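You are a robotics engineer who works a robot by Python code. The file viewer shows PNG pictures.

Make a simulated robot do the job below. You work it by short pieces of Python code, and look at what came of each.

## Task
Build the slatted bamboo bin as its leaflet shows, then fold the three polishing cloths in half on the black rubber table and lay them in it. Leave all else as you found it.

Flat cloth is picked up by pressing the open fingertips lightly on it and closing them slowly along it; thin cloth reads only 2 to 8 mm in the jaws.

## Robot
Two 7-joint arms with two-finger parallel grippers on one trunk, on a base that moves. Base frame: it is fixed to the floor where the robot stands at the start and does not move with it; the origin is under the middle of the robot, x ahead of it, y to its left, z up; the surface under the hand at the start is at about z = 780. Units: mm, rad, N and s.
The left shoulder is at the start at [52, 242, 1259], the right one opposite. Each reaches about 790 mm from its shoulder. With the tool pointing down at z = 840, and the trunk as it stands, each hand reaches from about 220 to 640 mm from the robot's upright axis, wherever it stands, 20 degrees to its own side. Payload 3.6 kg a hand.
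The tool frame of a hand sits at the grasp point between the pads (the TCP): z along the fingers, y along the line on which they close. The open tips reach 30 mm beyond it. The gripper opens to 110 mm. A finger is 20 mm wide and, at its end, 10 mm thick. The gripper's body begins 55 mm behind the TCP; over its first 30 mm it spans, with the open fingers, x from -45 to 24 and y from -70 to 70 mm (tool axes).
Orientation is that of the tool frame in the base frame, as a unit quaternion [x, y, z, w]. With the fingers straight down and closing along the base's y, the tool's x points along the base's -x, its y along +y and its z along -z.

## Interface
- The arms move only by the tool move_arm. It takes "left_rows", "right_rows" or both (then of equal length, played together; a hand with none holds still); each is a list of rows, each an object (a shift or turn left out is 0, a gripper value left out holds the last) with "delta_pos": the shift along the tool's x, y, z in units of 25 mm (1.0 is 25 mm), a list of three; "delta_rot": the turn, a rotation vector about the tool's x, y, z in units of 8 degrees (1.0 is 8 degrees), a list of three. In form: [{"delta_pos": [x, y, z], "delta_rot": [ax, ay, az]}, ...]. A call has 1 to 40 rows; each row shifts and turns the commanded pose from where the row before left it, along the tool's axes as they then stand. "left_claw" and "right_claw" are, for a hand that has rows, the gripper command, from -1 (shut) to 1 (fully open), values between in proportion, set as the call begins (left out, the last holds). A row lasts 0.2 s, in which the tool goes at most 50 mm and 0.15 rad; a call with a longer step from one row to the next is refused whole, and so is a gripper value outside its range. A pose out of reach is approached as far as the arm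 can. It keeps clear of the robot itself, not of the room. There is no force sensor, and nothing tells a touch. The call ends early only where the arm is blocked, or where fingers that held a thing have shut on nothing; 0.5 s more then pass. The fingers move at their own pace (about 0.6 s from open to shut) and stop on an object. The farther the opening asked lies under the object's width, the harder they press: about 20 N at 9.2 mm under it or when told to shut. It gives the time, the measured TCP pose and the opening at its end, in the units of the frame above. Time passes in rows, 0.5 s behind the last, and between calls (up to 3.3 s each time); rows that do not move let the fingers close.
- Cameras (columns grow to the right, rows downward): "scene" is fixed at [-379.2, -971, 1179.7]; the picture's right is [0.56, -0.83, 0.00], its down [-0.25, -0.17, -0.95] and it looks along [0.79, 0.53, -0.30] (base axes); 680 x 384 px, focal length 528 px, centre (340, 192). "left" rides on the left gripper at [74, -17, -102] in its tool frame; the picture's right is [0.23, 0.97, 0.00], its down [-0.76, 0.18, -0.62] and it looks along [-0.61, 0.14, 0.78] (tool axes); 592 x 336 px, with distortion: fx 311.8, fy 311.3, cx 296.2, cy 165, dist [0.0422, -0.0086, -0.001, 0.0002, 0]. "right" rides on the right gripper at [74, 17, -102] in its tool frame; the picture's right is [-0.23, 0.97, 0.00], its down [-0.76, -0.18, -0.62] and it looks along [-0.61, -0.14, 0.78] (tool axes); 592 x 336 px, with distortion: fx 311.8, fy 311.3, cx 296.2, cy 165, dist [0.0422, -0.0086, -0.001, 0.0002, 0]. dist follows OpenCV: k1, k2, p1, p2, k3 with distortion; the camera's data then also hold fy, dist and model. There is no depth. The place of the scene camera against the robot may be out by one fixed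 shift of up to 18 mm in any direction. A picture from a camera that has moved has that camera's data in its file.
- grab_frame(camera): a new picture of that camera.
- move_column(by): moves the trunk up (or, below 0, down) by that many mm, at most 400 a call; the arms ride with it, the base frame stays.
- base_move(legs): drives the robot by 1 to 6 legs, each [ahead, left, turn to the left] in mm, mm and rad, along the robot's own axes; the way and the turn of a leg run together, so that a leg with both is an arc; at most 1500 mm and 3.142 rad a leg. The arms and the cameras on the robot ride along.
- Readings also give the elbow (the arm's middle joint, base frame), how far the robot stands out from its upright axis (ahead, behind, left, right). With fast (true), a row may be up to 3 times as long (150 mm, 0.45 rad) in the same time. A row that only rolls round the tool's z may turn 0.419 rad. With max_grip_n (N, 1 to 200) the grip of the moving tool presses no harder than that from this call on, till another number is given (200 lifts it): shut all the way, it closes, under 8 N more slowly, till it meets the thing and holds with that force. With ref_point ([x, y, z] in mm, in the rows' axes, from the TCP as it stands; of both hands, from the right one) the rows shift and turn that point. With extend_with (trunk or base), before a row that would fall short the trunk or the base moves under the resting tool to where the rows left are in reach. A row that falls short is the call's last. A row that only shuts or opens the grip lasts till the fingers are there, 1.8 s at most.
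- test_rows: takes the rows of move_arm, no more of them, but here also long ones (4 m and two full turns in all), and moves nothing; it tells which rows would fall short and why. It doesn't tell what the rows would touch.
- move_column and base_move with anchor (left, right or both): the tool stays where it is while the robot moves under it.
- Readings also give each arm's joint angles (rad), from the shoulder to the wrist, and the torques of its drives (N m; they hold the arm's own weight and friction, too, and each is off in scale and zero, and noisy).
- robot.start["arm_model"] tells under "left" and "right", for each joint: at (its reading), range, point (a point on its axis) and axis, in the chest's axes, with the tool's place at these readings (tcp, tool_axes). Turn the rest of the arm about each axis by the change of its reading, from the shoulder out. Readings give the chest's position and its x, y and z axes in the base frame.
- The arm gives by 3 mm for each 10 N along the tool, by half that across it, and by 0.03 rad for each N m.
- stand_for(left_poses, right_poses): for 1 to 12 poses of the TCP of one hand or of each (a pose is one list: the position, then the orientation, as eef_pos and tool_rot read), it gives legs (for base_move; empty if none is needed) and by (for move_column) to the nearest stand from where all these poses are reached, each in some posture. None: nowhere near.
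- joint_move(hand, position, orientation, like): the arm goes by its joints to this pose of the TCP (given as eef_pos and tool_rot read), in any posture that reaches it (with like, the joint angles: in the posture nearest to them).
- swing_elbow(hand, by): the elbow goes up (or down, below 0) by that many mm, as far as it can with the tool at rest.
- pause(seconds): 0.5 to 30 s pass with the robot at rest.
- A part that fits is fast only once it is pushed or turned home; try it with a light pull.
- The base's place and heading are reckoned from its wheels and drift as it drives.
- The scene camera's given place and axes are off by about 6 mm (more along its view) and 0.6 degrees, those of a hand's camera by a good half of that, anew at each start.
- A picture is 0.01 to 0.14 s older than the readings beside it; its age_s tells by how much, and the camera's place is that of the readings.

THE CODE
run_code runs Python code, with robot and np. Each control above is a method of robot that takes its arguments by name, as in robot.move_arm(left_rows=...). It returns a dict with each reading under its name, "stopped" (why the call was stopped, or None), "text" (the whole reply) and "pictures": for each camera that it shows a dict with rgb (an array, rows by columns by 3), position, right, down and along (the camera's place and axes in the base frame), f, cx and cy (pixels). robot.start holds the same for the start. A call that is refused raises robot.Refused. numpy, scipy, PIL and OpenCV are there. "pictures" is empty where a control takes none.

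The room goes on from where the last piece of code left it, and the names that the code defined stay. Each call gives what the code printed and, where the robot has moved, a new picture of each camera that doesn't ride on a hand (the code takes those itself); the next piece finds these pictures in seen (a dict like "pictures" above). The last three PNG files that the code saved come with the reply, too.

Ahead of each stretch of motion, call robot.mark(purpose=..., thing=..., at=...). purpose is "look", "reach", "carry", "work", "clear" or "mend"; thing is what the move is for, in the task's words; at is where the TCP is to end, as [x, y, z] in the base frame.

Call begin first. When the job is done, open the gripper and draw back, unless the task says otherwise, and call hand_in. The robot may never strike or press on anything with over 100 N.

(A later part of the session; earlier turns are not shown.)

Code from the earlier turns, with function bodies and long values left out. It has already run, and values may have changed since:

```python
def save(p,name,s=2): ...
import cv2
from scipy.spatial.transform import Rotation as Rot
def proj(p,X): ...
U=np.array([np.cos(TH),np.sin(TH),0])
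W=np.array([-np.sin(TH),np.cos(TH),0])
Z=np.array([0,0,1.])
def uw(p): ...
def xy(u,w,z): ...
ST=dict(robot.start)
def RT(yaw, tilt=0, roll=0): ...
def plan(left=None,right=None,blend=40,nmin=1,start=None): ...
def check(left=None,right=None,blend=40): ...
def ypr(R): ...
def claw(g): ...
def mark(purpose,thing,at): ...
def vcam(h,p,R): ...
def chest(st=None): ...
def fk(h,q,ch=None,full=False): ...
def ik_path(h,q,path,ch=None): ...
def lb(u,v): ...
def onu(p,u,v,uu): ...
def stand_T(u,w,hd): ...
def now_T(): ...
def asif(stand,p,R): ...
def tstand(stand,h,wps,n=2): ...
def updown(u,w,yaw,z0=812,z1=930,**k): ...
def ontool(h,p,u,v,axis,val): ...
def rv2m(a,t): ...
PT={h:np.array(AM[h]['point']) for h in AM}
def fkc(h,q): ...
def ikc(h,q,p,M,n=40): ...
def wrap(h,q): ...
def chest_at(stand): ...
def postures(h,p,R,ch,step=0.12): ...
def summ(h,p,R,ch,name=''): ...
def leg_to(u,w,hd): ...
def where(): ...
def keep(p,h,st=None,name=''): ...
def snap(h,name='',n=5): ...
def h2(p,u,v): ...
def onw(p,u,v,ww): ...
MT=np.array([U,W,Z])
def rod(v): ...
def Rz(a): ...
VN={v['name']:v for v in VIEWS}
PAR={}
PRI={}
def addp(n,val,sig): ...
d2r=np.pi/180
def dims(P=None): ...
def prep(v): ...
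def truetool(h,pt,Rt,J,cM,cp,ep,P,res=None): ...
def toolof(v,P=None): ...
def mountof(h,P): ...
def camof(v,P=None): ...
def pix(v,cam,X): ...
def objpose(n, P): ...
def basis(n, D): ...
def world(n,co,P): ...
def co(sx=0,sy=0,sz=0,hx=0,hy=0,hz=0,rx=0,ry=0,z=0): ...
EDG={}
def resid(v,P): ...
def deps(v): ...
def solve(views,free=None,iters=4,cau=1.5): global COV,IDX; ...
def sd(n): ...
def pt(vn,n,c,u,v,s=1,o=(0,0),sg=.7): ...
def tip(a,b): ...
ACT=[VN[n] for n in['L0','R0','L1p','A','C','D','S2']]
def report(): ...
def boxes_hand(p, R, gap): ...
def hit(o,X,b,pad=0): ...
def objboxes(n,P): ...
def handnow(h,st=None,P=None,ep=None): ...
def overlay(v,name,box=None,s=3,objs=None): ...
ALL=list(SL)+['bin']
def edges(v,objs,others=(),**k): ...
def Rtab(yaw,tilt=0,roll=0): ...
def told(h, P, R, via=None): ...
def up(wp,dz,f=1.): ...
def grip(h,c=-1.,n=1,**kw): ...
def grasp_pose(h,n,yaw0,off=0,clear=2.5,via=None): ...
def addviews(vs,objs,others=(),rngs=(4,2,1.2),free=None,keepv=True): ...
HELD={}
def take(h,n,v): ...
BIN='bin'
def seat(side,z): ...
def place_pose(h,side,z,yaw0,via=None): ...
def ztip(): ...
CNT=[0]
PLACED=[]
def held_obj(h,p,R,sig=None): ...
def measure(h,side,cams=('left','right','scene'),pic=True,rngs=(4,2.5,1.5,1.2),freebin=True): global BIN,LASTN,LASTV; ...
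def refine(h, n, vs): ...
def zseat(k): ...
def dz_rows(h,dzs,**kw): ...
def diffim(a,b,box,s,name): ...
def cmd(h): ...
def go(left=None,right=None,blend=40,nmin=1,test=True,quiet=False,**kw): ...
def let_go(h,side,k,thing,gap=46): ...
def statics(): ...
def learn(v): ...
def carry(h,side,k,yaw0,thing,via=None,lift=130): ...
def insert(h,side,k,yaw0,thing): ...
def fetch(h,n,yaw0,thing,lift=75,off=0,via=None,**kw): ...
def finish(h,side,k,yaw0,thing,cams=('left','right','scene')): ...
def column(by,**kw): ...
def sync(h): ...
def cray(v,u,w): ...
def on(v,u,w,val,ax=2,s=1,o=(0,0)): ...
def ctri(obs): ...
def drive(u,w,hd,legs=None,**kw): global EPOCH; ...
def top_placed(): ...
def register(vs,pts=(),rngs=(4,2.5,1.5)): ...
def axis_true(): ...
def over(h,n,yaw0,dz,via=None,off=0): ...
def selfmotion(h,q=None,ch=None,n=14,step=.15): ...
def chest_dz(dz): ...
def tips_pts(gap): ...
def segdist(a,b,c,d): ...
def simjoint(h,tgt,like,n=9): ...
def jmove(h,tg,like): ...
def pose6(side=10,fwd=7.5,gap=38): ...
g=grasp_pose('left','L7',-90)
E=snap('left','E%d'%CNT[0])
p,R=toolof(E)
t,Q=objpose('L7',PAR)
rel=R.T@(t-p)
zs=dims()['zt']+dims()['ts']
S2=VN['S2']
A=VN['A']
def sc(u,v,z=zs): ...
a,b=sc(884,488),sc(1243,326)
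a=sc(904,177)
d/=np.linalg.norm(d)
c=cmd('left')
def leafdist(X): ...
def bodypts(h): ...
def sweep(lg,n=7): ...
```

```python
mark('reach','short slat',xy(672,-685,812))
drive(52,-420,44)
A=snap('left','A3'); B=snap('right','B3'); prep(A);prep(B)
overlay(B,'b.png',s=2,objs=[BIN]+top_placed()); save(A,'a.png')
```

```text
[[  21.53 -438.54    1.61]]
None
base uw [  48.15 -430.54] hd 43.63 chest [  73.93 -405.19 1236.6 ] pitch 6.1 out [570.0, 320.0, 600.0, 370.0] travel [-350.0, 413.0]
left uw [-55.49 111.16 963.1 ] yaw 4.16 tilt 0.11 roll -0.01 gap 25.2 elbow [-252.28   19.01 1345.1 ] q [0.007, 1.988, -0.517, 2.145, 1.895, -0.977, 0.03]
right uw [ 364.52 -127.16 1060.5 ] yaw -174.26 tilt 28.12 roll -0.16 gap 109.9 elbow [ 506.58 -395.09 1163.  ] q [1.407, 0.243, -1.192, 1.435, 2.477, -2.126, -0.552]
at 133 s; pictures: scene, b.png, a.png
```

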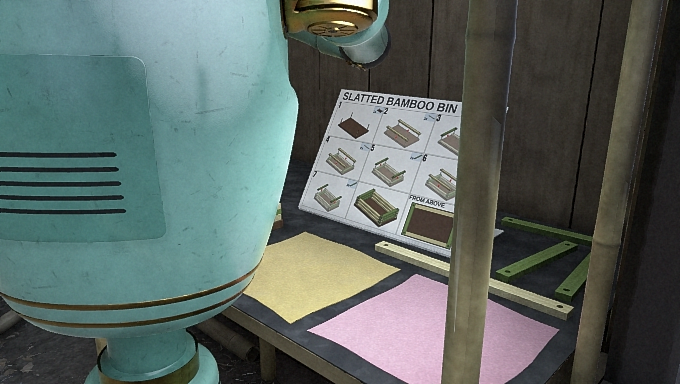

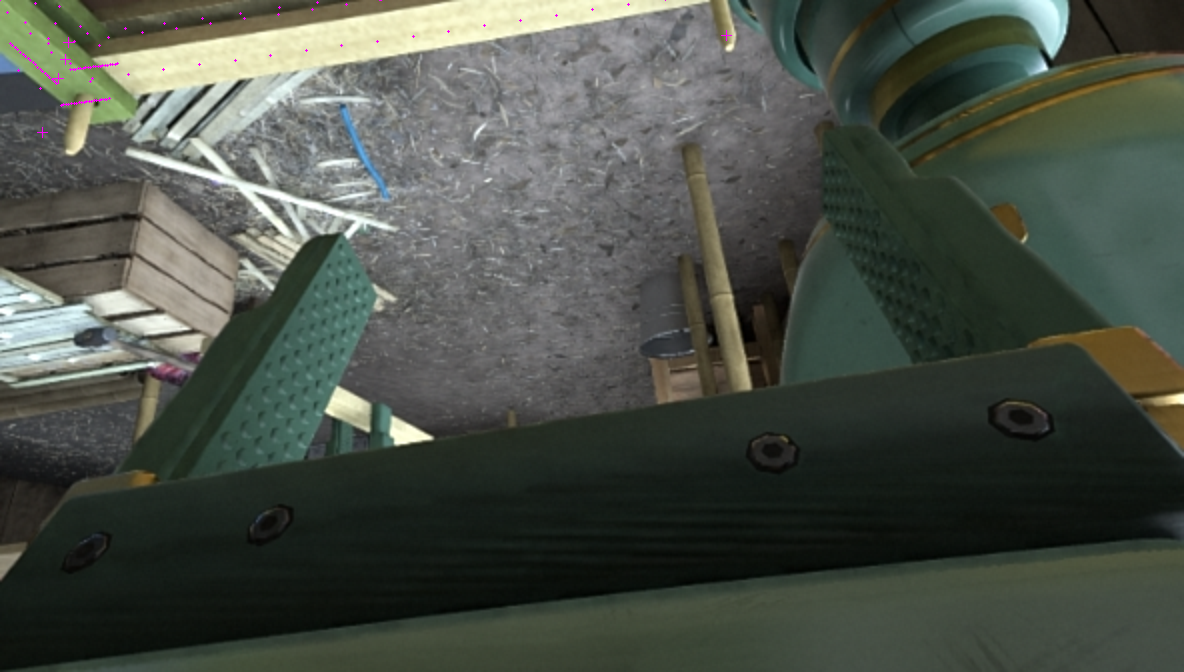

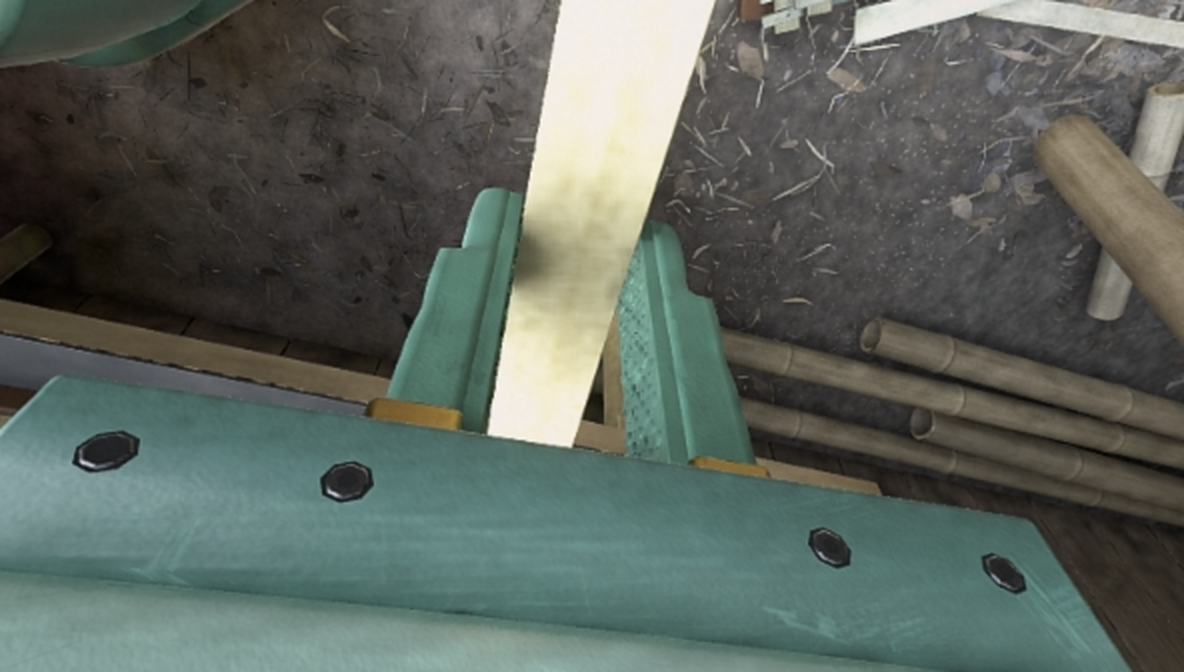

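```python
PRI['ep3']=(PRI['ep3'][0],np.array([15,15,1.5*d2r]))
register([B],[(B,BIN,tip(-1,1),72,151,2),(B,BIN,tip(-1,-1),729,48,2)])
overlay(B,'b.png',s=2); print(axis_true())
for u,v in[(742,18),(858,40),(1040,150),(50,240)]: print(on(A,u,v,0,2,2).round())
for u,v in[(320,72),(140,110),(343,105),(388,198),(395,228),(238,265),(692,148),(640,275)]: print(on(B,u,v,0,2,2).round())
for yaw in(171,-9): summ('right',xy(672,-685,812),RT(yaw),chest(),'G4 %d'%yaw)
for yaw in(180,0): summ('right',xy(353,-198,920),RT(yaw),chest(),'rs %d'%yaw)
summ('right',xy(490,-570,900),RT(175),chest(),'cross')
summ('right',xy(521,-615,812),RT(90),chest(),'L5');summ('right',xy(449,-32,877),RT(90),chest(),'far')
summ('left',xy(258,-32,920),RT(90),chest(),'near90');summ('left',xy(258,-32,920),RT(-90),chest(),'near-90')
```

```text
epoch [ 7.12  8.5  -0.49] [1.8  1.36 0.2 ] bin [353.   -31.89   0.23]
B3 121 med 0.12 [ 0.    0.01 -0.04 -0.    0.   -0.  ]
(array([  55.06, -421.82]), np.float64(43.14965005217578))
[ 27. 388.   0.]
[  3. 575.   0.]
[ 70. 973.   0.]
[ 781. -703.    0.]
[-480.  453.    0.]
[-508.  877.    0.]
[-578.  450.    0.]
[-933.  494.    0.]
[-1079.   534.     0.]
[-1156.  1078.     0.]
[-918. -371.    0.]
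[-1605.  -202.     0.]
G4 171 right J6 1 elbow z 958..1183 best [1.15, 0.22, 1.87, 1.43, 1.58, 1.62, -1.34] mg 0.62 [ 504. -461. 1077.]
G4 171 right J6 1 elbow z 1045..1214 best [-0.05, 1.52, -0.6, 1.43, -1.75, 0.94, 0.51] mg 1.04 [ 482. -779. 1199.]
G4 171 right J6 -1 elbow z 958..1213 best [-0.18, 0.81, 0.46, 1.43, 1.44, -1.87, -2.05] mg 0.95 [ 394. -760. 1031.]
G4 171 right J6 -1 elbow z 1036..1233 best [1.36, 0.31, 2.09, 1.43, -0.93, -1.33, 2.56] mg 0.44 [ 533. -467. 1131.]
G4 -9 right J6 1 elbow z 958..1232 best [1.17, 0.23, 1.89, 1.43, 1.57, 1.59, 1.8] mg 0.63 [ 508. -461. 1083.]
G4 -9 right J6 1 elbow z 1088..1207 best [0.9, 1.54, -1.61, 1.43, -1.68, 0.89, -2.63] mg 0.38 [ 488. -774. 1207.]
G4 -9 right J6 -1 elbow z 958..1205 best [-0.13, 1.51, -0.52, 1.43, 1.88, -0.95, 1.01] mg 0.98 [ 481. -780. 1198.]
G4 -9 right J6 -1 elbow z 1009..1232 best [1.16, 0.22, 1.88, 1.43, -0.61, -1.61, -0.39] mg 0.63 [ 506. -461. 1080.]
rs 180 right J6 1 elbow z 995..1012 best [0.79, 0.22, -0.98, 1.88, 2.74, 2.71, 0.8] mg 0.12 [ 436. -455. 1005.]
rs 180 right J6 1 elbow z 1080..1348 best [1.61, 0.32, -1.91, 1.88, -2.17, 1.48, 1.93] mg 0.63 [ 525. -411. 1206.]
rs 180 right J6 -1 elbow z 997..1349 best [1.09, 0.35, -1.33, 1.88, 1.81, -2.17, -0.2] mg 0.63 [ 495. -447. 1074.]
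rs 0 right J6 1 elbow z 997..1010 best [0.78, 0.21, -0.98, 1.88, 2.72, 2.73, -2.36] mg 0.14 [ 434. -455. 1004.]
rs 0 right J6 1 elbow z 1077..1353 best [1.6, 0.33, -1.89, 1.88, -2.19, 1.51, -1.23] mg 0.63 [ 525. -412. 1201.]
rs 0 right J6 -1 elbow z 1045..1325 best [1.91, 0.16, -2.25, 1.88, 1.9, -1.05, 2.66] mg 0.32 [ 497. -375. 1288.]
cross right J6 1 elbow z 979..993 best [-0.38, 0.5, 0.51, 2.39, 2.7, 2.71, -0.25] mg 0.13 [ 292. -754.  986.]
cross right J6 1 elbow z 1089..1323 best [-0.8, 1.06, 0.5, 2.39, -2.69, 1.8, 0.78] mg 0.13 [ 378. -834. 1128.]
cross right J6 -1 elbow z 981..1319 best [-0.4, 0.54, 0.5, 2.39, 1.83, -2.62, -1.11] mg 0.13 [ 297. -763.  994.]
L5 right J6 1 elbow z 921..1240 best [-0.19, 0.11, 0.73, 2.07, 2.49, 2.45, 0.79] mg 0.37 [ 242. -654.  934.]
L5 right J6 1 elbow z 1070..1240 best [-0.87, 1.16, 0.3, 2.07, -2.53, 1.3, 2.35] mg 0.28 [ 396. -832. 1147.]
L5 right J6 -1 elbow z 921..1189 best [-0.68, 0.87, 0.35, 2.07, 1.36, -1.63, -0.15] mg 0.44 [ 339. -826. 1080.]
L5 right J6 -1 elbow z 1007..1198 best [1.37, -0.1, 2.2, 2.07, -0.55, -1.41, -2.6] mg 0.30 [ 462. -359. 1124.]
far right J6 1 elbow z 1096..1097 best [1.1, -0.33, -0.47, 0.55, 2.76, 1.9, 2.25] mg 0.07 [ 363. -306. 1098.]
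far right J6 1 elbow z 1118..1185 best [1.36, -0.18, -1.59, 0.55, -2.24, 1.59, 2.62] mg 0.22 [ 405. -308. 1141.]
far right J6 -1 elbow z 1096..1186 best [1.35, -0.18, -1.53, 0.55, 1.79, -1.61, 0.42] mg 0.22 [ 404. -309. 1138.]
near90 left J6 1 elbow z 998..1012 best [0.72, 0.39, -0.74, 1.87, 2.74, 2.71, -2.59] mg 0.13 [ -11.  -14. 1005.]
near90 left J6 1 elbow z 1078..1328 best [1.62, 0.6, -1.9, 1.87, -2.16, 1.47, -1.46] mg 0.64 [  11.   82. 1209.]
near90 left J6 -1 elbow z 1000..1295 best [1.73, 0.56, -2.05, 1.87, 1.85, -1.33, 2.5] mg 0.50 [  23.   80. 1236.]
near-90 left J6 1 elbow z 996..1011 best [0.72, 0.39, -0.73, 1.87, 2.72, 2.72, 0.54] mg 0.14 [ -11.  -15. 1004.]
near-90 left J6 1 elbow z 1076..1321 best [1.61, 0.61, -1.89, 1.87, -2.17, 1.48, 1.68] mg 0.64 [  10.   82. 1207.]
near-90 left J6 -1 elbow z 995..1331 best [0.98, 0.57, -1.1, 1.87, 1.82, -2.22, -0.44] mg 0.64 [ -19.   41. 1067.]
at 133 s; pictures: b.png
```

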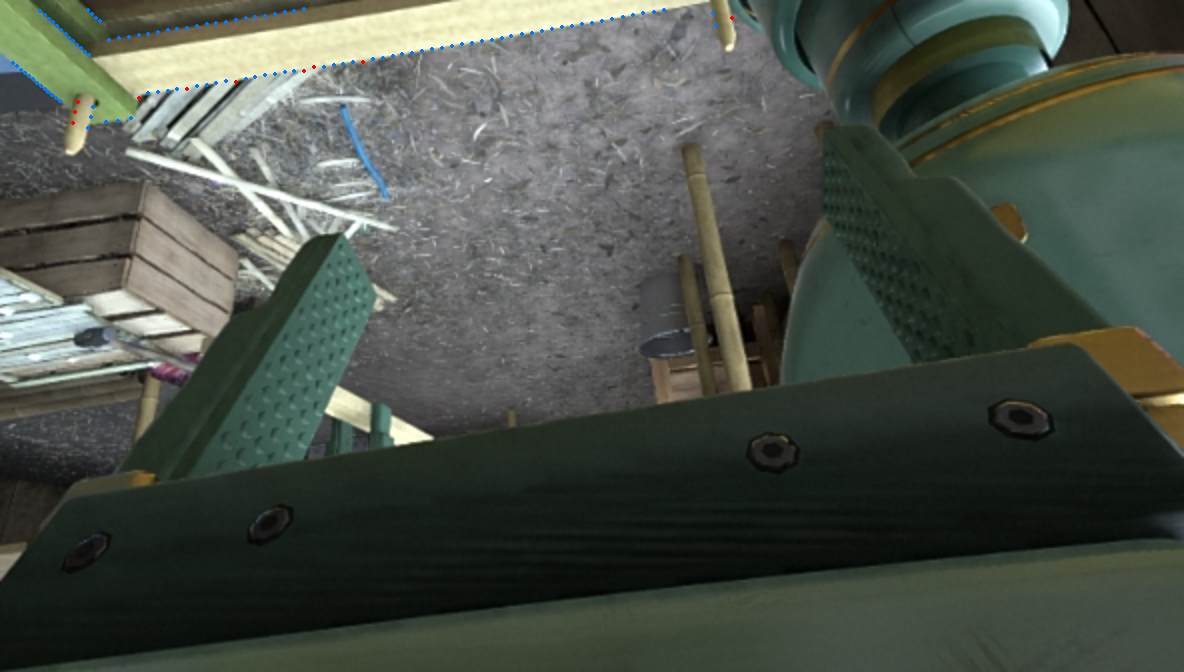

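```python
def shoulder(h,ch=None):
    cp,cR=ch or chest(); return MT@(cp+cR.apply(PT[h][1]))
def elbow_bounds(h,path,ch=None):
    S=shoulder(h,ch); lo=np.full(3,1e9);hi=-lo; dmax=0;dmin=1e9
    for p,R in path:
        Wr=MT@(p-R.apply([0,0,190])); d=np.linalg.norm(Wr-S); e=(Wr-S)/d; a,b=313.3,289.3
        x=(d*d+a*a-b*b)/(2*d); r=np.sqrt(max(0,a*a-x*x)); c=S+e*x; ext=r*np.sqrt(1-e*e)
        lo=np.minimum(lo,c-ext);hi=np.maximum(hi,c+ext); dmax=max(dmax,d);dmin=min(dmin,d)
    return lo.round(),hi.round(),round(dmin),round(dmax)
print(shoulder('right'))
hv=over('right','G6',90,215,off=-15)
wps=[(xy(560,-170,1130),RT(150,10)),(xy(740,-380,1150),RT(120)),(hv[0]+Z*110-U*25,hv[1]),(hv[0]-U*8,hv[1])]
rows,paths=plan(right=wps,blend=70)
print(uw(hv[0]),elbow_bounds('right',paths['right']),check(right=wps,blend=70))
for (p,R),(q,e,el) in list(zip(paths['right'],ik_path('right',ST['right_joint angles'],paths['right'])))[::2]:
    bx=boxes_hand(MT@p,MT@R.as_matrix(),46); X=np.array([c_+R_@(hf*s) for c_,R_,hf in bx for s in([1,1,1],[1,-1,1],[-1,1,1],[-1,-1,1])])
    print(uw(p).round(),q,uw(el).round(),'leaf %.0f'%leafdist(X),'umax %.0f'%X[:,0].max())
```

```text
[ 254.62 -566.9  1234.75]
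[ 820.16 -666.66 1025.91] (array([ 201., -731., 1057.]), array([ 568., -254., 1446.]), 489, 567) (22, 'every row is in reach')
[ 365. -127. 1060.] [ 1.41  0.24 -1.19  1.43  2.48 -2.13 -0.55] [ 506. -395. 1163.] leaf 277 umax 449
[ 418. -139. 1079.] [ 1.48  0.35 -1.2   1.44  2.47 -2.13 -0.46] [ 526. -419. 1185.] leaf 253 umax 495
[ 492. -155. 1106.] [ 1.58  0.46 -1.23  1.4   2.46 -2.17 -0.34] [ 544. -447. 1215.] leaf 202 umax 566
[ 567. -187. 1128.] [ 1.66  0.56 -1.27  1.35  2.43 -2.21 -0.25] [ 555. -478. 1239.] leaf 139 umax 633
[ 627. -248. 1137.] [ 1.7   0.72 -1.3   1.36  2.45 -2.26 -0.19] [ 565. -528. 1248.] leaf 90 umax 689
[ 683. -314. 1144.] [ 1.73  0.86 -1.33  1.31  2.44 -2.32 -0.17] [ 567. -570. 1254.] leaf 68 umax 745
[ 732. -384. 1148.] [ 1.75  0.98 -1.34  1.24  2.41 -2.37 -0.19] [ 565. -606. 1256.] leaf 74 umax 795
[ 757. -467. 1146.] [ 1.75  1.14 -1.33  1.24  2.4  -2.38 -0.2 ] [ 554. -657. 1253.] leaf 71 umax 820
[ 773. -552. 1142.] [ 1.74  1.29 -1.31  1.2   2.37 -2.39 -0.26] [ 538. -700. 1249.] leaf 68 umax 835
[ 790. -636. 1135.] [ 1.72  1.38 -1.28  1.06  2.3  -2.37 -0.38] [ 525. -724. 1247.] leaf 90 umax 850
[ 806. -667. 1066.] [ 1.54  1.39 -1.3   0.94  2.16 -2.05 -0.65] [ 524. -727. 1231.] leaf 99 umax 866
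[ 812. -667. 1026.] [ 1.45  1.36 -1.33  0.89  2.13 -1.9  -0.76] [ 528. -720. 1221.] leaf 81 umax 872
at 133 s; pictures: scene
```

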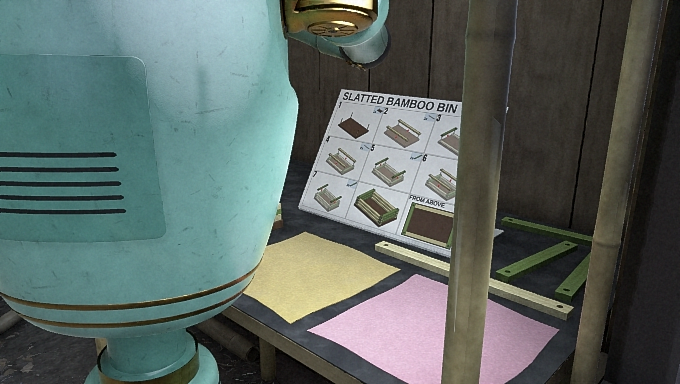

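```python
mark('reach','short slat',hv[0]-Z*215)
go(right=wps,blend=70,right_claw=claw(46))
CNT[0]+=1; E=snap('right','E%d'%CNT[0]); prep(E); overlay(E,'a.png',s=2,objs=['G4','G5','G6','L5'])
```

```text
rows 22 t 137.4
right uw [ 812.56 -665.55 1024.6 ] yaw 94.58 tilt 0.16 roll -0.01 gap 46.5 elbow [ 527.91 -720.06 1219.9 ] q [1.445, 1.36, -1.319, 0.892, 2.128, -1.892, -0.757]
   err [ 0.4   1.11 -1.31] [-0.08, -0.07, 0.25] tq [12.89, 3.88, 4.05, -0.3, -0.01, 0.13, -0.02]
at 137 s; pictures: scene, a.png
```

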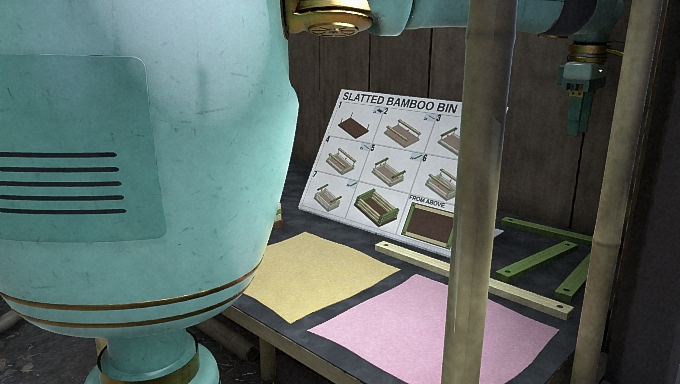

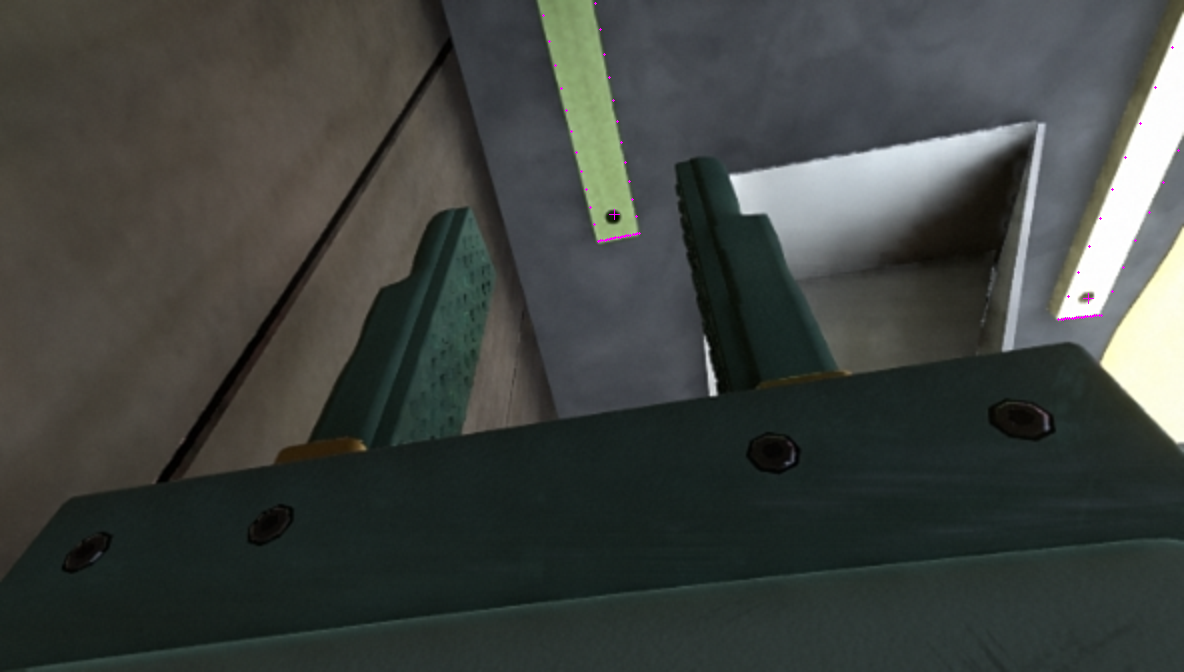

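```python
learn(E); print(PAR['G6']/[1,1,d2r],PAR['ep3']/[1,1,d2r])
hv=over('right','G6',90,105,off=-15)
go(right=[(hv[0]-U*4,hv[1])])
column(-60)
pts=fk('right',ST['right_joint angles'],full=True)[3]; print('forearm',leafdist(np.linspace(uw(pts[3]),uw(pts[5]),20)+[6,5,0]))
g=grasp_pose('right','G6',90,off=-15); q=ik_path('right',ST['right_joint angles'],[up(g,20)[:2],g])[-1][0]; pts=fk('right',q,full=True)[3]; print(q,'forearm',leafdist(np.linspace(uw(pts[3]),uw(pts[5]),20)+[6,5,0]))
CNT[0]+=1; E=snap('right','E%d'%CNT[0]); learn(E); overlay(E,'a.png',s=2)
p,R=toolof(E); t,Q=objpose('G6',PAR); rel=R.T@(t-p); print('slat in tool',rel,Rot.from_matrix(R.T@Q).as_euler('xyz',degrees=True))
```

```text
E77 118 med 0.20 [-0.78 -0.66 -0.16 -0.06  0.1  -0.03]
view residual [ 0.01 -0.04  0.17  0.    0.01  0.  ]
[ 824.17 -653.06    3.77] [ 6.77  8.36 -0.52]
rows 5 t 139.4
right uw [ 818.27 -664.52  915.3 ] yaw 94.58 tilt 0.16 roll -0.01 gap 46.5 elbow [ 538.72 -686.7  1177.9 ] q [1.194, 1.215, -1.328, 0.667, 2.101, -1.559, -1.011]
   err [ 0.95  0.52 -0.26] [-0.11, -0.07, 0.08] tq [14.78, 6.47, 3.16, -1.41, 0.03, -0.03, -0.02]
None
base uw [  48.14 -430.44] hd 43.63 chest [  86.85 -392.97 1176.8 ] pitch 9.0 out [460.0, 320.0, 600.0, 770.0] travel [-290.0, 473.0]
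left uw [-55.22 110.8  903.4 ] yaw 4.04 tilt 0.01 roll 0.23 gap 25.2 elbow [-233.98   24.81 1304.  ] q [0.07, 2.065, -0.599, 2.196, 1.876, -0.866, -0.007]
right uw [ 818.17 -663.93  855.9 ] yaw 94.42 tilt 0.24 roll -0.09 gap 46.5 elbow [ 535.25 -697.19 1094.  ] q [0.841, 1.225, -0.651, 0.792, 1.868, -1.717, -0.911]
forearm 103.66563038530637
[ 0.88  1.1  -0.66  0.58  1.77 -1.61 -1.06] forearm 93.91033503787274
E78 137 med 0.36 [ 1.84 -0.58  0.96 -0.01  0.01 -0.  ]
view residual [ 0.33 -0.07  0.35  0.01  0.    0.  ]
slat in tool [-13.99  -0.66  81.7 ] [179.94  -0.33 -90.04]
at 141 s; pictures: scene, a.png
```

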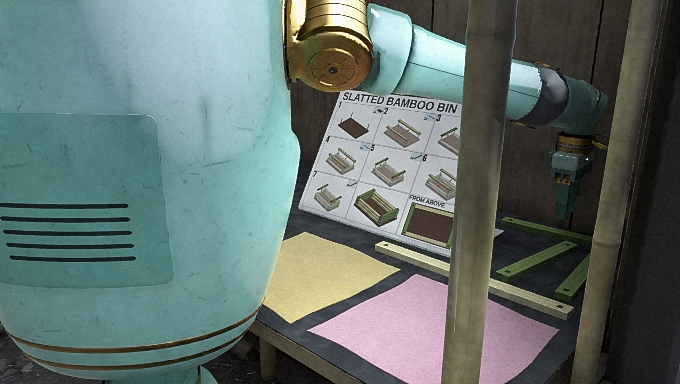

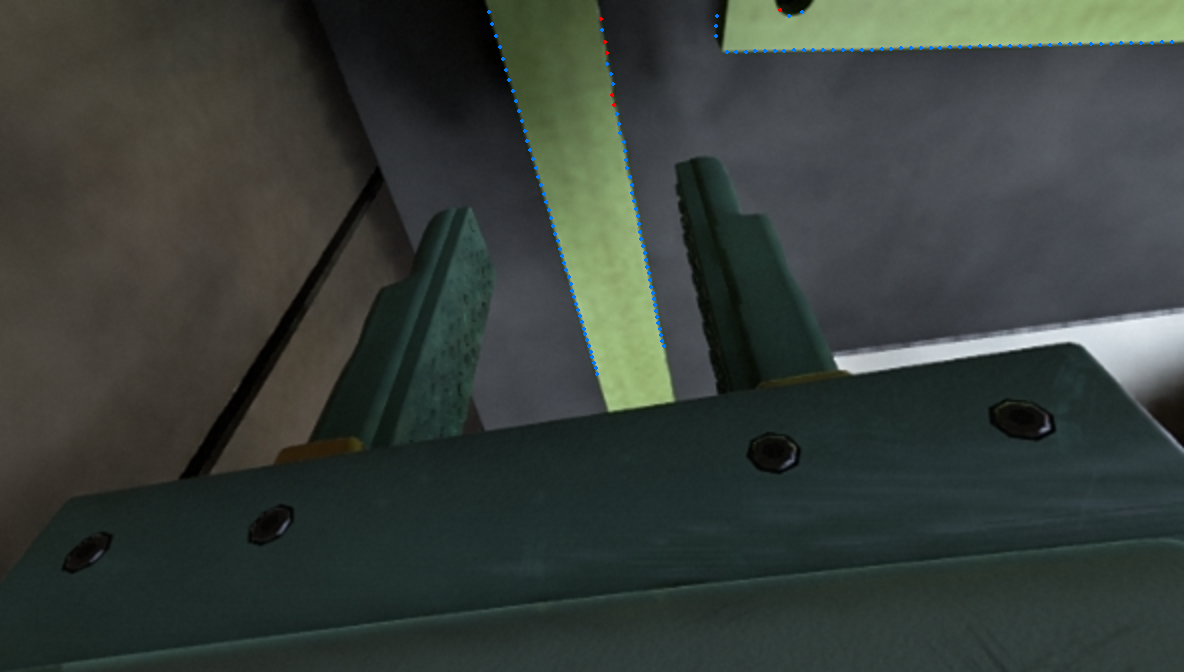

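```python
g=grasp_pose('right','G6',90,off=-15); go(right=[up(g,15,.6),up(g,0,.4)],blend=10)
CNT[0]+=1; E=snap('right','E%d'%CNT[0]); learn(E); overlay(E,'a.png',s=2)
p,R=toolof(E); t,Q=objpose('G6',PAR); rel=R.T@(t-p); print('slat in tool',rel,Rot.from_matrix(R.T@Q).as_euler('xyz',degrees=True)); report()
```

```text
rows 3 t 141.7
right uw [ 820.13 -663.51  806.7 ] yaw 94.42 tilt 0.32 roll -0.18 gap 46.5 elbow [ 539.87 -669.4  1069.9 ] q [0.862, 1.107, -0.656, 0.599, 1.772, -1.607, -1.058]
   err [-0.01  0.85 -1.53] [0.03, -0.22, -0.08] tq [12.94, 11.96, 2.64, 0.86, 0.01, 0.15, -0.02]
E79 130 med 0.29 [-0.33 -0.25  0.17  0.02  0.03  0.03]
view residual [-0.2  -0.11  0.11  0.02  0.01  0.01]
slat in tool [-14.18   0.28  31.94] [179.88  -0.16 -89.91]
{'zt': 778.47, 'ts': 11.62, 'ws': 25.7, 'LL': 363.78, 'LS': 223.8, 'HL': 331.74, 'HS': 192.11, 'rh': 4.88, 'tb': 17.67, 'BL': 365.7, 'BS': 225.93, 'rp': 3.62, 'hp': 83.19, 'fx': 9.35}
scene [1.15 0.87 7.58] [-0.4  -0.17  0.21]
mountleft [1.65 3.41 0.99] [-0.23  0.23 -0.21]
mountright [-3.36  1.54  0.64] [-0.06 -0.27 -0.58]
arm left [-1.53 -1.61 -4.38 -1.12  1.41  2.78 -1.1 ] [-0.79  0.27  0.36] bias [0.08]
arm right [ 1.46  8.58  1.41 -0.37 -1.98  1.59 -1.  ] [-1.48  0.49 -1.  ] bias [0.05]
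ep0 [-0.05  0.02  0.  ]; ep1 [0.09 1.59 0.29]; L1 [ 506.65 -100.97   -0.34]; L2 [568.65 130.16  -0.05]; L3 [680.69 119.93   0.05]; L4 [831.95 140.26   5.51]; L5 [ 520.57 -614.75   -0.29]; L6 [ 848.4  -315.62    1.21]; G1 [625.72 240.36  -0.51]; G2 [623.5  -11.15   0.27]; G3 [747.85 201.73  10.51]; bin [352.32 -32.71   0.14]; bin51 [353.29 -32.36   0.2 ]; ep2 [0.26 2.45 0.86]; bin69 [353.15 -32.01   0.24]; L7 [795.26 -49.44   1.77]; G4 [ 671.72 -684.39  -98.53]; G5 [ 674.92 -761.77  -86.31]; G6 [ 824.63 -652.91    3.64]; ep3 [ 7.48  7.84 -0.47];
at 142 s; pictures: scene, a.png
```

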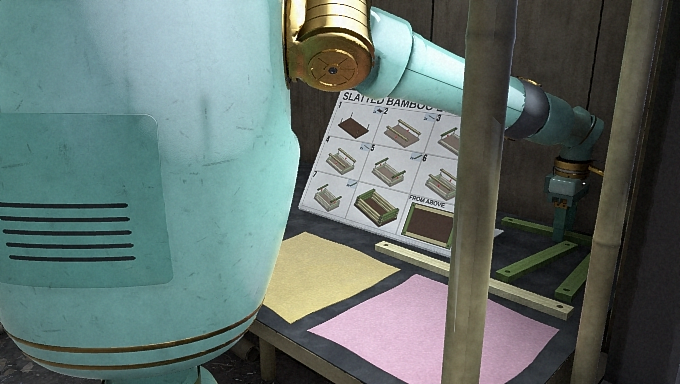

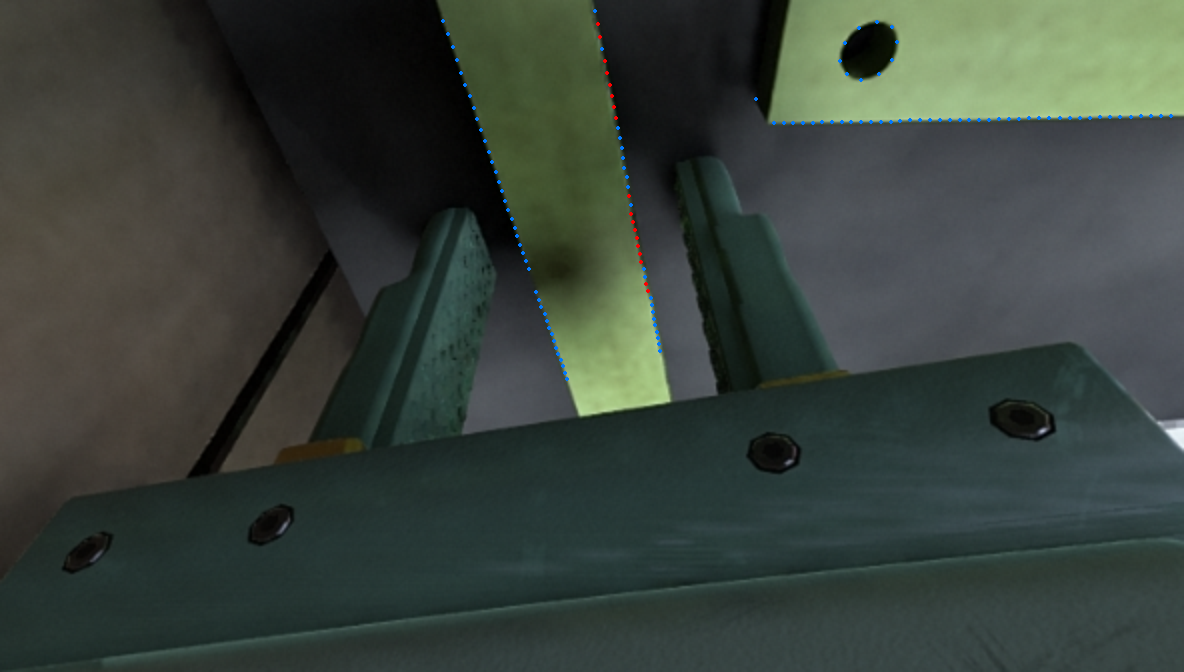

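```python
take('right','G6',E); grip('right')
mark('carry','short slat',xy(347,-206,862))
c=cmd('right'); go(right=[(c[0]+Z*60-U*4,c[1],.8)],quiet=True)
column(60)
c=cmd('right')
hv=place_pose('right','right',ztip()+7,180,via=[(xy(740,-380,1150),RT(125))])
wps=[(xy(808,-664,1140),RT(94)),(xy(735,-380,1150),RT(125)),(xy(520,-230,1110),RT(165)),up(hv,95)]
rows,paths=plan(right=wps,blend=60)
print(uw(hv[0]),ypr(hv[1]),elbow_bounds('right',paths['right']),check(right=wps,blend=60))
def slatpts(h,p,R,L):
    return np.array([MT@(p+R.apply(HELD[h]['t']+HELD[h]['R']@[a,b,0])) for a in(-13,13) for b in np.linspace(-L/2,L/2,9)])
print(min(leafdist(slatpts('right',p,R,224)+[7,5,3]) for p,R in paths['right']))
go(right=wps,blend=60)
CNT[0]+=1; E=snap('right','E%d'%CNT[0]); prep(E); overlay(E,'a.png',s=2,objs=[BIN]+top_placed())
```

```text
in hand before closing [-14.18   0.28  31.94] [179.88  -0.16 -89.91]
gap 25.2 None
None
base uw [  48.04 -430.46] hd 43.63 chest [  74.72 -405.06 1236.9 ] pitch 6.1 out [460.0, 320.0, 600.0, 770.0] travel [-350.0, 413.0]
left uw [-54.46 111.73 962.8 ] yaw 4.04 tilt 0.34 roll -0.13 gap 25.2 elbow [-246.6    20.84 1352.2 ] q [-0.033, 2.016, -0.504, 2.147, 1.894, -0.927, 0.014]
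right uw [ 816.81 -663.64  926.3 ] yaw 94.58 tilt 0.40 roll -0.26 gap 25.2 elbow [ 528.76 -682.14 1136.9 ] q [0.806, 1.094, -0.335, 0.709, 1.637, -1.894, -0.897]
[ 356.26 -201.04  919.63] yaw -178.86 tilt 0.44 roll 0.15 (array([  87., -721.,  986.]), array([ 569., -254., 1477.]), 381, 583) (23, 'every row is in reach')
56.20999385112453
rows 23 t 149.7
right uw [ 355.64 -202.44 1016.1 ] yaw -178.71 tilt 0.60 roll 0.30 gap 25.2 elbow [ 523.08 -433.14 1142.9 ] q [1.34, 0.374, -1.304, 1.981, 2.161, -2.272, -0.044]
   err [-0.62 -1.41  1.47] [0.18, 0.14, 0.15] tq [19.59, -1.27, 5.13, 0.97, -0.02, 0.18, 0.0]
at 150 s; pictures: scene, a.png
```

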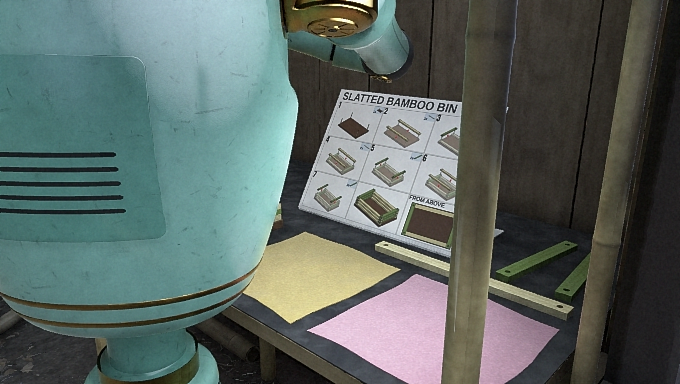

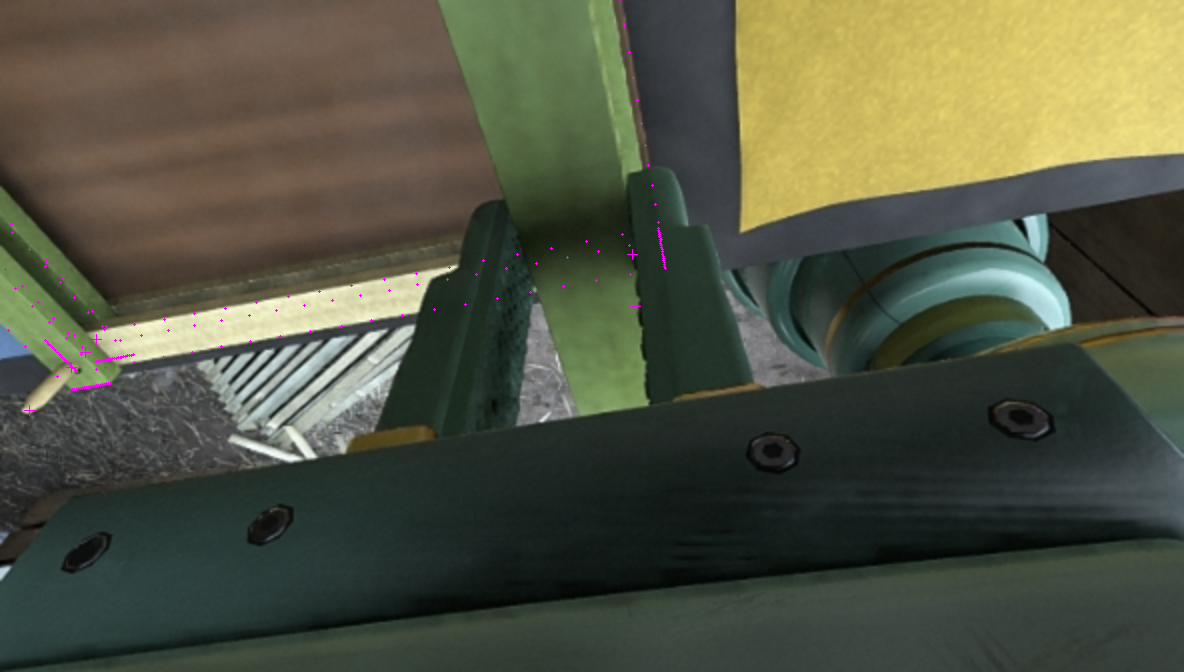

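```python
def heldview(v):
    # boxes of what the hands hold, as occluders
    out=[]
    for h in HELD:
        n=held_obj(h,*(toolof(v) if v['hand']==h else handnow(h))); out.append(n)
    return out
def learn2(v,rngs=(4,2.5,1.5)):
    prep(v); VN[v['name']]=v; v['hands']=[handnow(x)+(ST[x+'_finger_gap'],) for x in('left','right') if x!=v['hand']]
    tp=top_placed(); oth=[a for a in PLACED if a not in tp]+heldview(v)
    for rng in rngs:
        edges(v,statics()+tp,oth,rng=rng); solve([v],free={'v'+v['name']},iters=3,cau=rng)
    ACT.append(v); solve(ACT,iters=2,cau=1.); r=resid(v,PAR); print(v['name'],len(r),'med %.2f'%np.median(np.abs(r)),PAR['v'+v['name']]/([1]*3+[d2r]*3))
learn2(E)
tg=told('left',[340,70,1030],Rtab(-90,25))
c=vcam('left',*tg); print([proj(c,xy(*q))[0].round() for q in[(257,-198,881),(449,-198,881),(241,-198,895),(465,-198,895)]])
summ('left',*tg,chest(),'obs')
cp,cR=chest(); q1=ikc('left',[1.5,0.6,-1.3,1.0,2.2,-2.0,-0.6],cR.inv().apply(tg[0]-cp),(cR.inv()*tg[1]).as_matrix())[0]; q0=np.array(ST['left_joint angles']); print(q0,q1)
for t in np.linspace(0,1,9):
    P,R,J,pts=fk('left',q0+(q1-q0)*t,full=True); X=slatpts('left',P,R,364); print(uw(P).round(),ypr(R),'ends',X[0].round(),X[-1].round(),'elbow',uw(pts[3]).round())
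print(check(left=[(xy(150,130,1020),RT(-40,10)),tg],blend=80))
```

```text
E80 117 med 0.08 [-0.01 -0.05 -0.01 -0.   -0.    0.01]
[array([212., 136.]), array([349., 162.]), array([197., 143.]), array([360., 173.])]
obs left J6 1 elbow z 1307..1317 best [2.04, -0.35, 2.54, 1.08, 0.42, 1.8, -0.15] mg 0.03 [ 194.  -85. 1317.]
obs left J6 1 elbow z 1133..1313 best [1.63, 0.48, -1.59, 1.07, -1.79, 1.93, 0.77] mg 0.88 [  51.   68. 1220.]
obs left J6 -1 elbow z 1119..1266 best [1.35, 0.41, -1.0, 1.08, 2.42, -2.37, -0.8] mg 0.44 [  59.   53. 1155.]
obs left J6 -1 elbow z 1313..1313 best [2.02, -0.37, 2.49, 1.08, -1.55, -1.82, -2.17] mg 0.03 [ 196.  -88. 1314.]
[-0.03  2.02 -0.51  2.15  1.9  -0.92  0.01] [ 1.46  0.45 -1.23  1.08  2.48 -2.17 -0.93]
[-55. 111. 963.] yaw 4.16 tilt 0.39 roll -0.07 ends [127. 111. 930.] [-238.  111.  929.] elbow [-246.   20. 1353.]
[-52. 131. 947.] yaw 3.68 tilt 4.34 roll 3.10 ends [133. 128. 927.] [-231.  131.  899.] elbow [-274.   20. 1298.]
[-29. 140. 926.] yaw 0.15 tilt 8.96 roll 7.69 ends [155. 123. 922.] [-204.  148.  863.] elbow [-278.   25. 1239.]
[ 13. 140. 908.] yaw -6.73 tilt 14.47 roll 12.04 ends [193.  99. 924.] [-152.  166.  828.] elbow [-257.   36. 1185.]
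[ 72. 135. 902.] yaw -17.18 tilt 20.61 roll 14.51 ends [238.  61. 938.] [-77. 185. 804.] elbow [-214.   51. 1144.]
[140. 124. 911.] yaw -31.50 tilt 26.34 roll 13.84 ends [279.  14. 965.] [ 17. 204. 798.] elbow [-155.   65. 1121.]
[210. 108. 937.] yaw -49.57 tilt 29.94 roll 9.85 ends [ 308.  -36. 1001.] [124. 219. 816.] elbow [ -86.   75. 1121.]
[275.  88. 978.] yaw -69.92 tilt 29.62 roll 4.17 ends [ 320.  -82. 1039.] [236. 224. 858.] elbow [ -14.   75. 1141.]
[ 330.   64. 1031.] yaw -89.89 tilt 24.87 roll -0.15 ends [ 318. -116. 1077.] [343. 215. 924.] elbow [  53.   62. 1180.]
(15, 'every row is in reach')
at 150 s; pictures: scene
```

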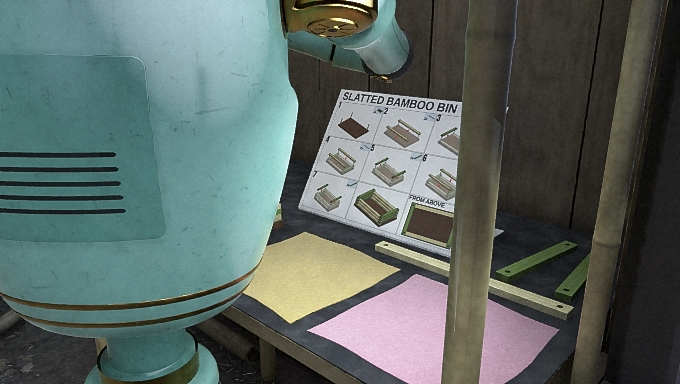

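```python
sync('right'); hv=place_pose('right','right',ztip()+7,180)
mark('carry','short slat',hv[0]-Z*55)
go(left=[(xy(150,130,1020),RT(-40,10)),tg],right=[up(hv,20),up(hv,0,.5)],blend=80); sync('right')
_pl=list(PLACED)
def measure2(h,side,cams=('left','right'),rngs=(4,2.5,1.5,1.2)):
    # as measure(), with the top slats of the bin as further landmarks and the other hand's load as an occluder
    global LASTV,LASTN
    CNT[0]+=1; vs=[snap(c,'%s%d'%(c[0],CNT[0]),8 if c=='scene' else 4) for c in cams]
    for v in vs: prep(v); VN[v['name']]=v; v['hands']=[handnow(x)+(ST[x+'_finger_gap'],) for x in('left','right') if x!=v['hand']]
    own=[v for v in vs if v['hand']==h][0]; n=held_obj(h,*toolof(own),sig=[1.5,1.5,2,.6*d2r,.6*d2r,.3*d2r]); n0=PAR[n].copy()
    oth=[held_obj(x,*handnow(x)) for x in HELD if x!=h]; tp=top_placed()
    loc={'v'+v['name'] for v in vs if v['hand']!='scene'}|{n}
    for v in vs:
        if v['hand']!='scene': PRI['v'+v['name']]=(np.zeros(6),np.array([1.2]*3+[.15*d2r]*3))
    for rng in rngs:
        for v in vs: edges(v,statics()+tp+[n],[a for a in PLACED if a not in tp]+oth,rng=rng)
        solve(vs,free=loc,iters=3,cau=rng)
    print('points',[(v['name'],len(EDG[v['name']].get(n,[[]])[0]),len(resid(v,PAR)),round(float(np.median(np.abs(resid(v,PAR)))),2)) for v in vs])
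    for v in vs:
        if v['hand']!='scene': print(v['name'],PAR['v'+v['name']]/([1]*3+[d2r]*3))
    print('slat - predicted',(PAR[n]-n0)/([1]*3+[d2r]*3),'sd',sd(n)/([1]*3+[d2r]*3))
    hs=world(n,np.array([co(hy=1),co(hy=-1)]),PAR); pg=world(BIN,np.array([tip(a,b) for a in(1,-1) for b in(1,-1)]),PAR)+Z
    for x in hs: print('  hole - peg tip',x-pg[np.argmin(np.linalg.norm((pg-x)[:,:2],axis=1))])
    LASTV,LASTN=vs,n
    for v,f in zip(vs,'abc'):
        if v['hand']=='scene': overlay(v,f+'.png',(80,135,320,265),5,[n])
        else: overlay(v,f+'.png',(0,0,592,260),2 if v['hand']==h else 3,[n,BIN])
    return n,vs
n,vs=measure2('right','right')
```

```text
rows 15 t 155.3
left uw [ 330.89   64.84 1029.4 ] yaw -89.78 tilt 25.23 roll -0.01 gap 25.2 elbow [  59.04   55.15 1158.  ] q [1.367, 0.412, -1.038, 1.065, 2.429, -2.337, -0.826]
right uw [ 356.02 -201.67  919.1 ] yaw -178.71 tilt 0.45 roll -0.15 gap 25.2 elbow [ 491.06 -454.33 1063.  ] q [1.045, 0.351, -1.274, 1.89, 1.82, -2.232, -0.218]
   err [ 0.42  1.08 -1.89] [-0.34, 0.18, 0.05] tq [19.12, -0.72, 5.66, 2.12, 0.28, 0.29, -0.14]
   err [-0.19 -0.25 -0.16] [-0.16, 0.1, 0.11] tq [19.69, -0.93, 4.35, 2.66, 0.13, -0.03, -0.03]
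points [('l83', 7, 185, 0.15), ('r83', 39, 77, 0.15)]
l83 [ 0.26  0.13 -1.96  0.03 -0.04 -0.02]
r83 [ 0.78 -0.45  1.34  0.01 -0.05 -0.01]
slat - predicted [-1.04 -0.02 -2.08  0.75 -0.34  0.23] sd [0.62 0.89 0.73 0.38 0.57 0.15]
  hole - peg tip [-1.02 -0.44  6.67]
  hole - peg tip [-1.05  0.63  3.88]
at 155 s; pictures: scene, a.png, b.png
```

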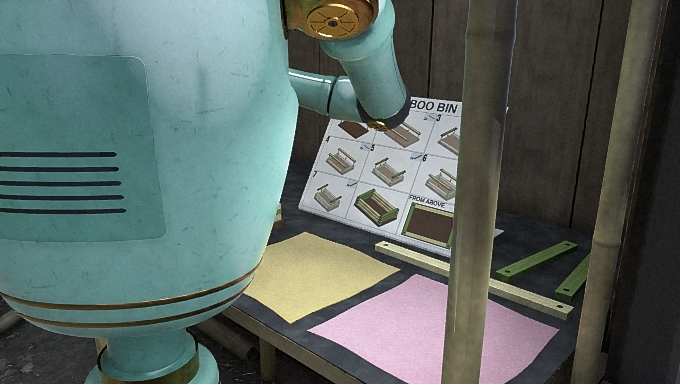

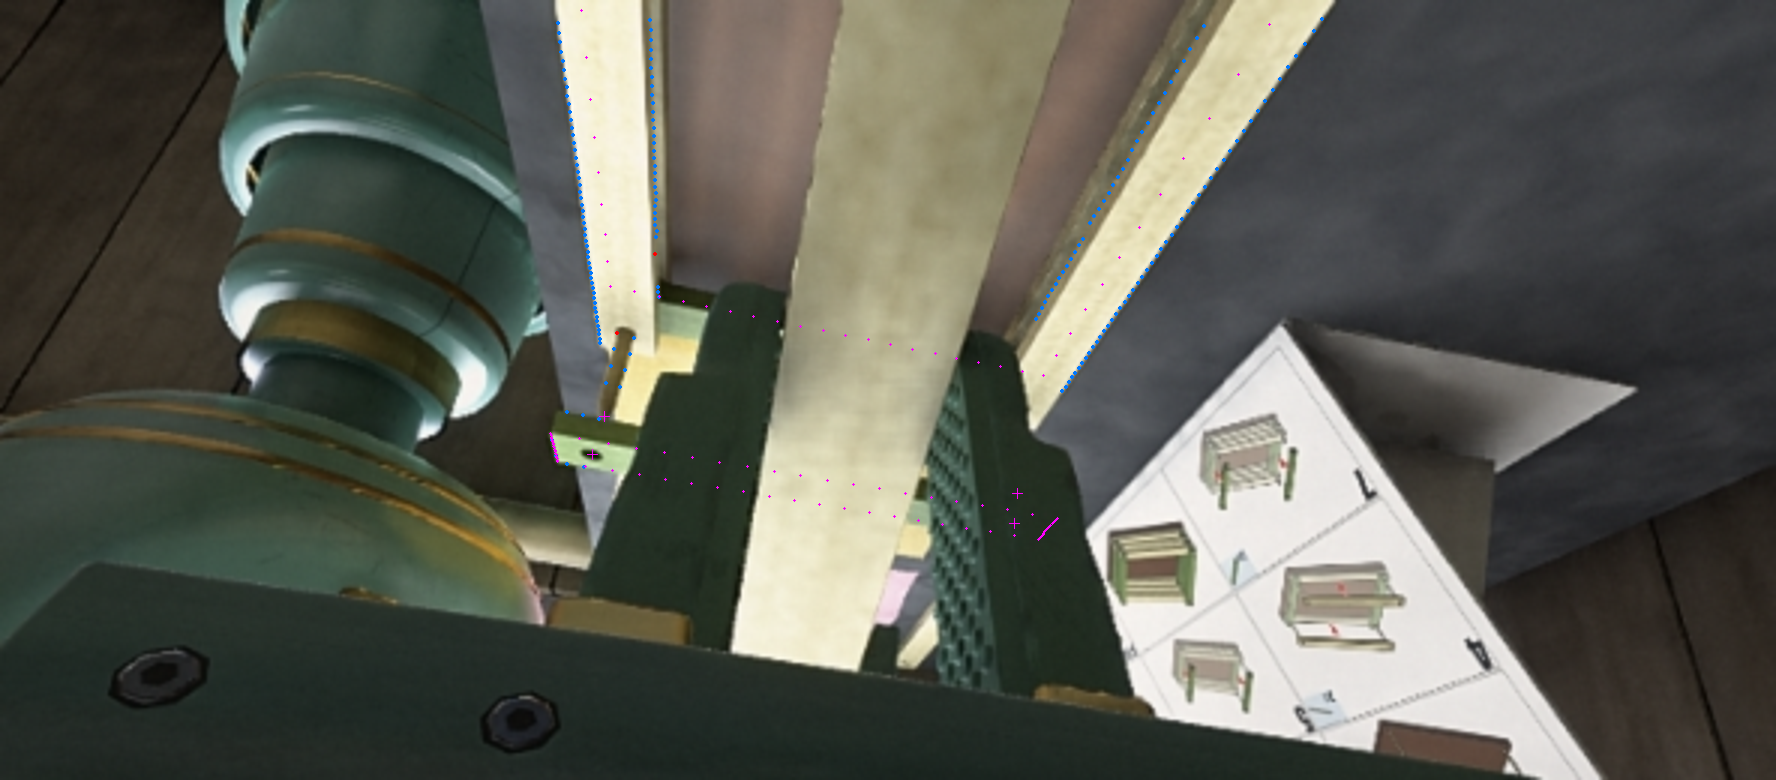

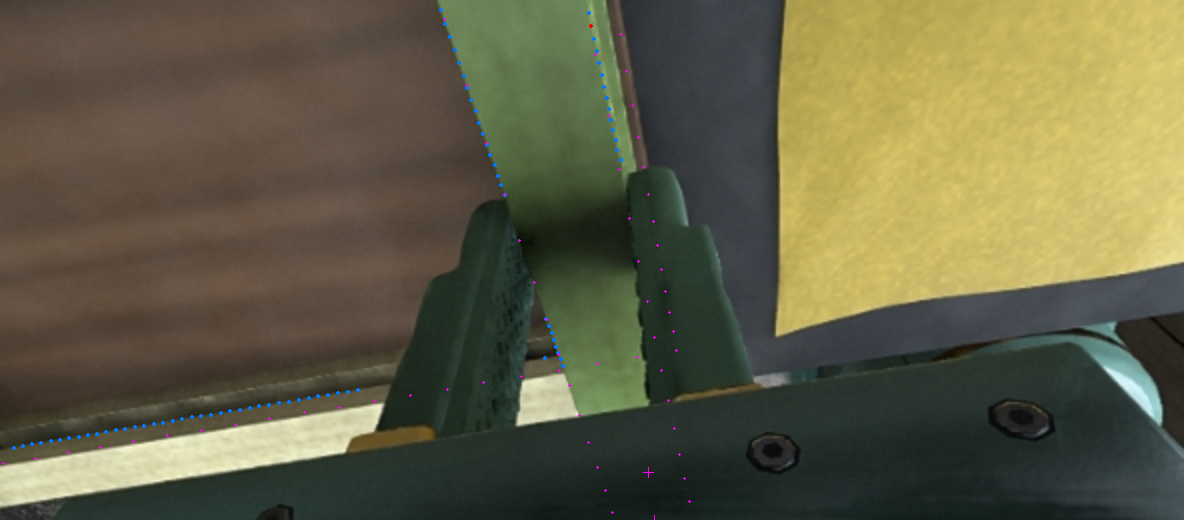

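```python
def refine(h,n,vs,kt=1.):
    p,R=handnow(h); t,Q=objpose(n,PAR); Hd=HELD[h]
    e=cv2.Rodrigues((R@Hd['R']).T@Q)[0].ravel(); e[1]*=0.3; e[0]*=kt
    Hd['t']=R.T@(t-p); Hd['R']=Hd['R']@rod(e)
def engage(h,side,k,yaw0,thing,kt=.5,depth=20):
    refine(h,LASTN,LASTV,kt); mark('work',thing,place_pose(h,side,zseat(k),yaw0)[0])
    go(**{h:[up(place_pose(h,side,ztip()+1,yaw0),0,.25),up(place_pose(h,side,max(zseat(k)+2,ztip()-depth),yaw0),0,.22)]},blend=3)
engage('right','right',3,180,'short slat')
n,vs=measure2('right','right')
```

```text
rows 3 t 156.4
right uw [ 356.19 -201.44  894.  ] yaw -179.18 tilt -0.35 roll -0.09 gap 25.2 elbow [ 482.6  -458.44 1048.  ] q [0.986, 0.342, -1.278, 1.854, 1.719, -2.194, -0.271]
   err [-0.43  0.19  0.  ] [-0.07, -0.37, -0.13] tq [18.97, -0.93, 4.14, 2.83, 0.14, -0.01, 0.01]
points [('l86', 5, 183, 0.13), ('r86', 40, 40, 0.13)]
l86 [ 0.34 -0.44 -1.99  0.   -0.02 -0.01]
r86 [ 0.    0.48 -0.77  0.01  0.   -0.  ]
slat - predicted [ 0.29 -0.44  1.04 -0.26  0.14 -0.03] sd [0.62 0.89 0.83 0.4  0.58 0.17]
  hole - peg tip [  0.21   0.52 -19.36]
  hole - peg tip [  0.2   -0.24 -17.66]
at 156 s; pictures: scene, a.png, b.png
```

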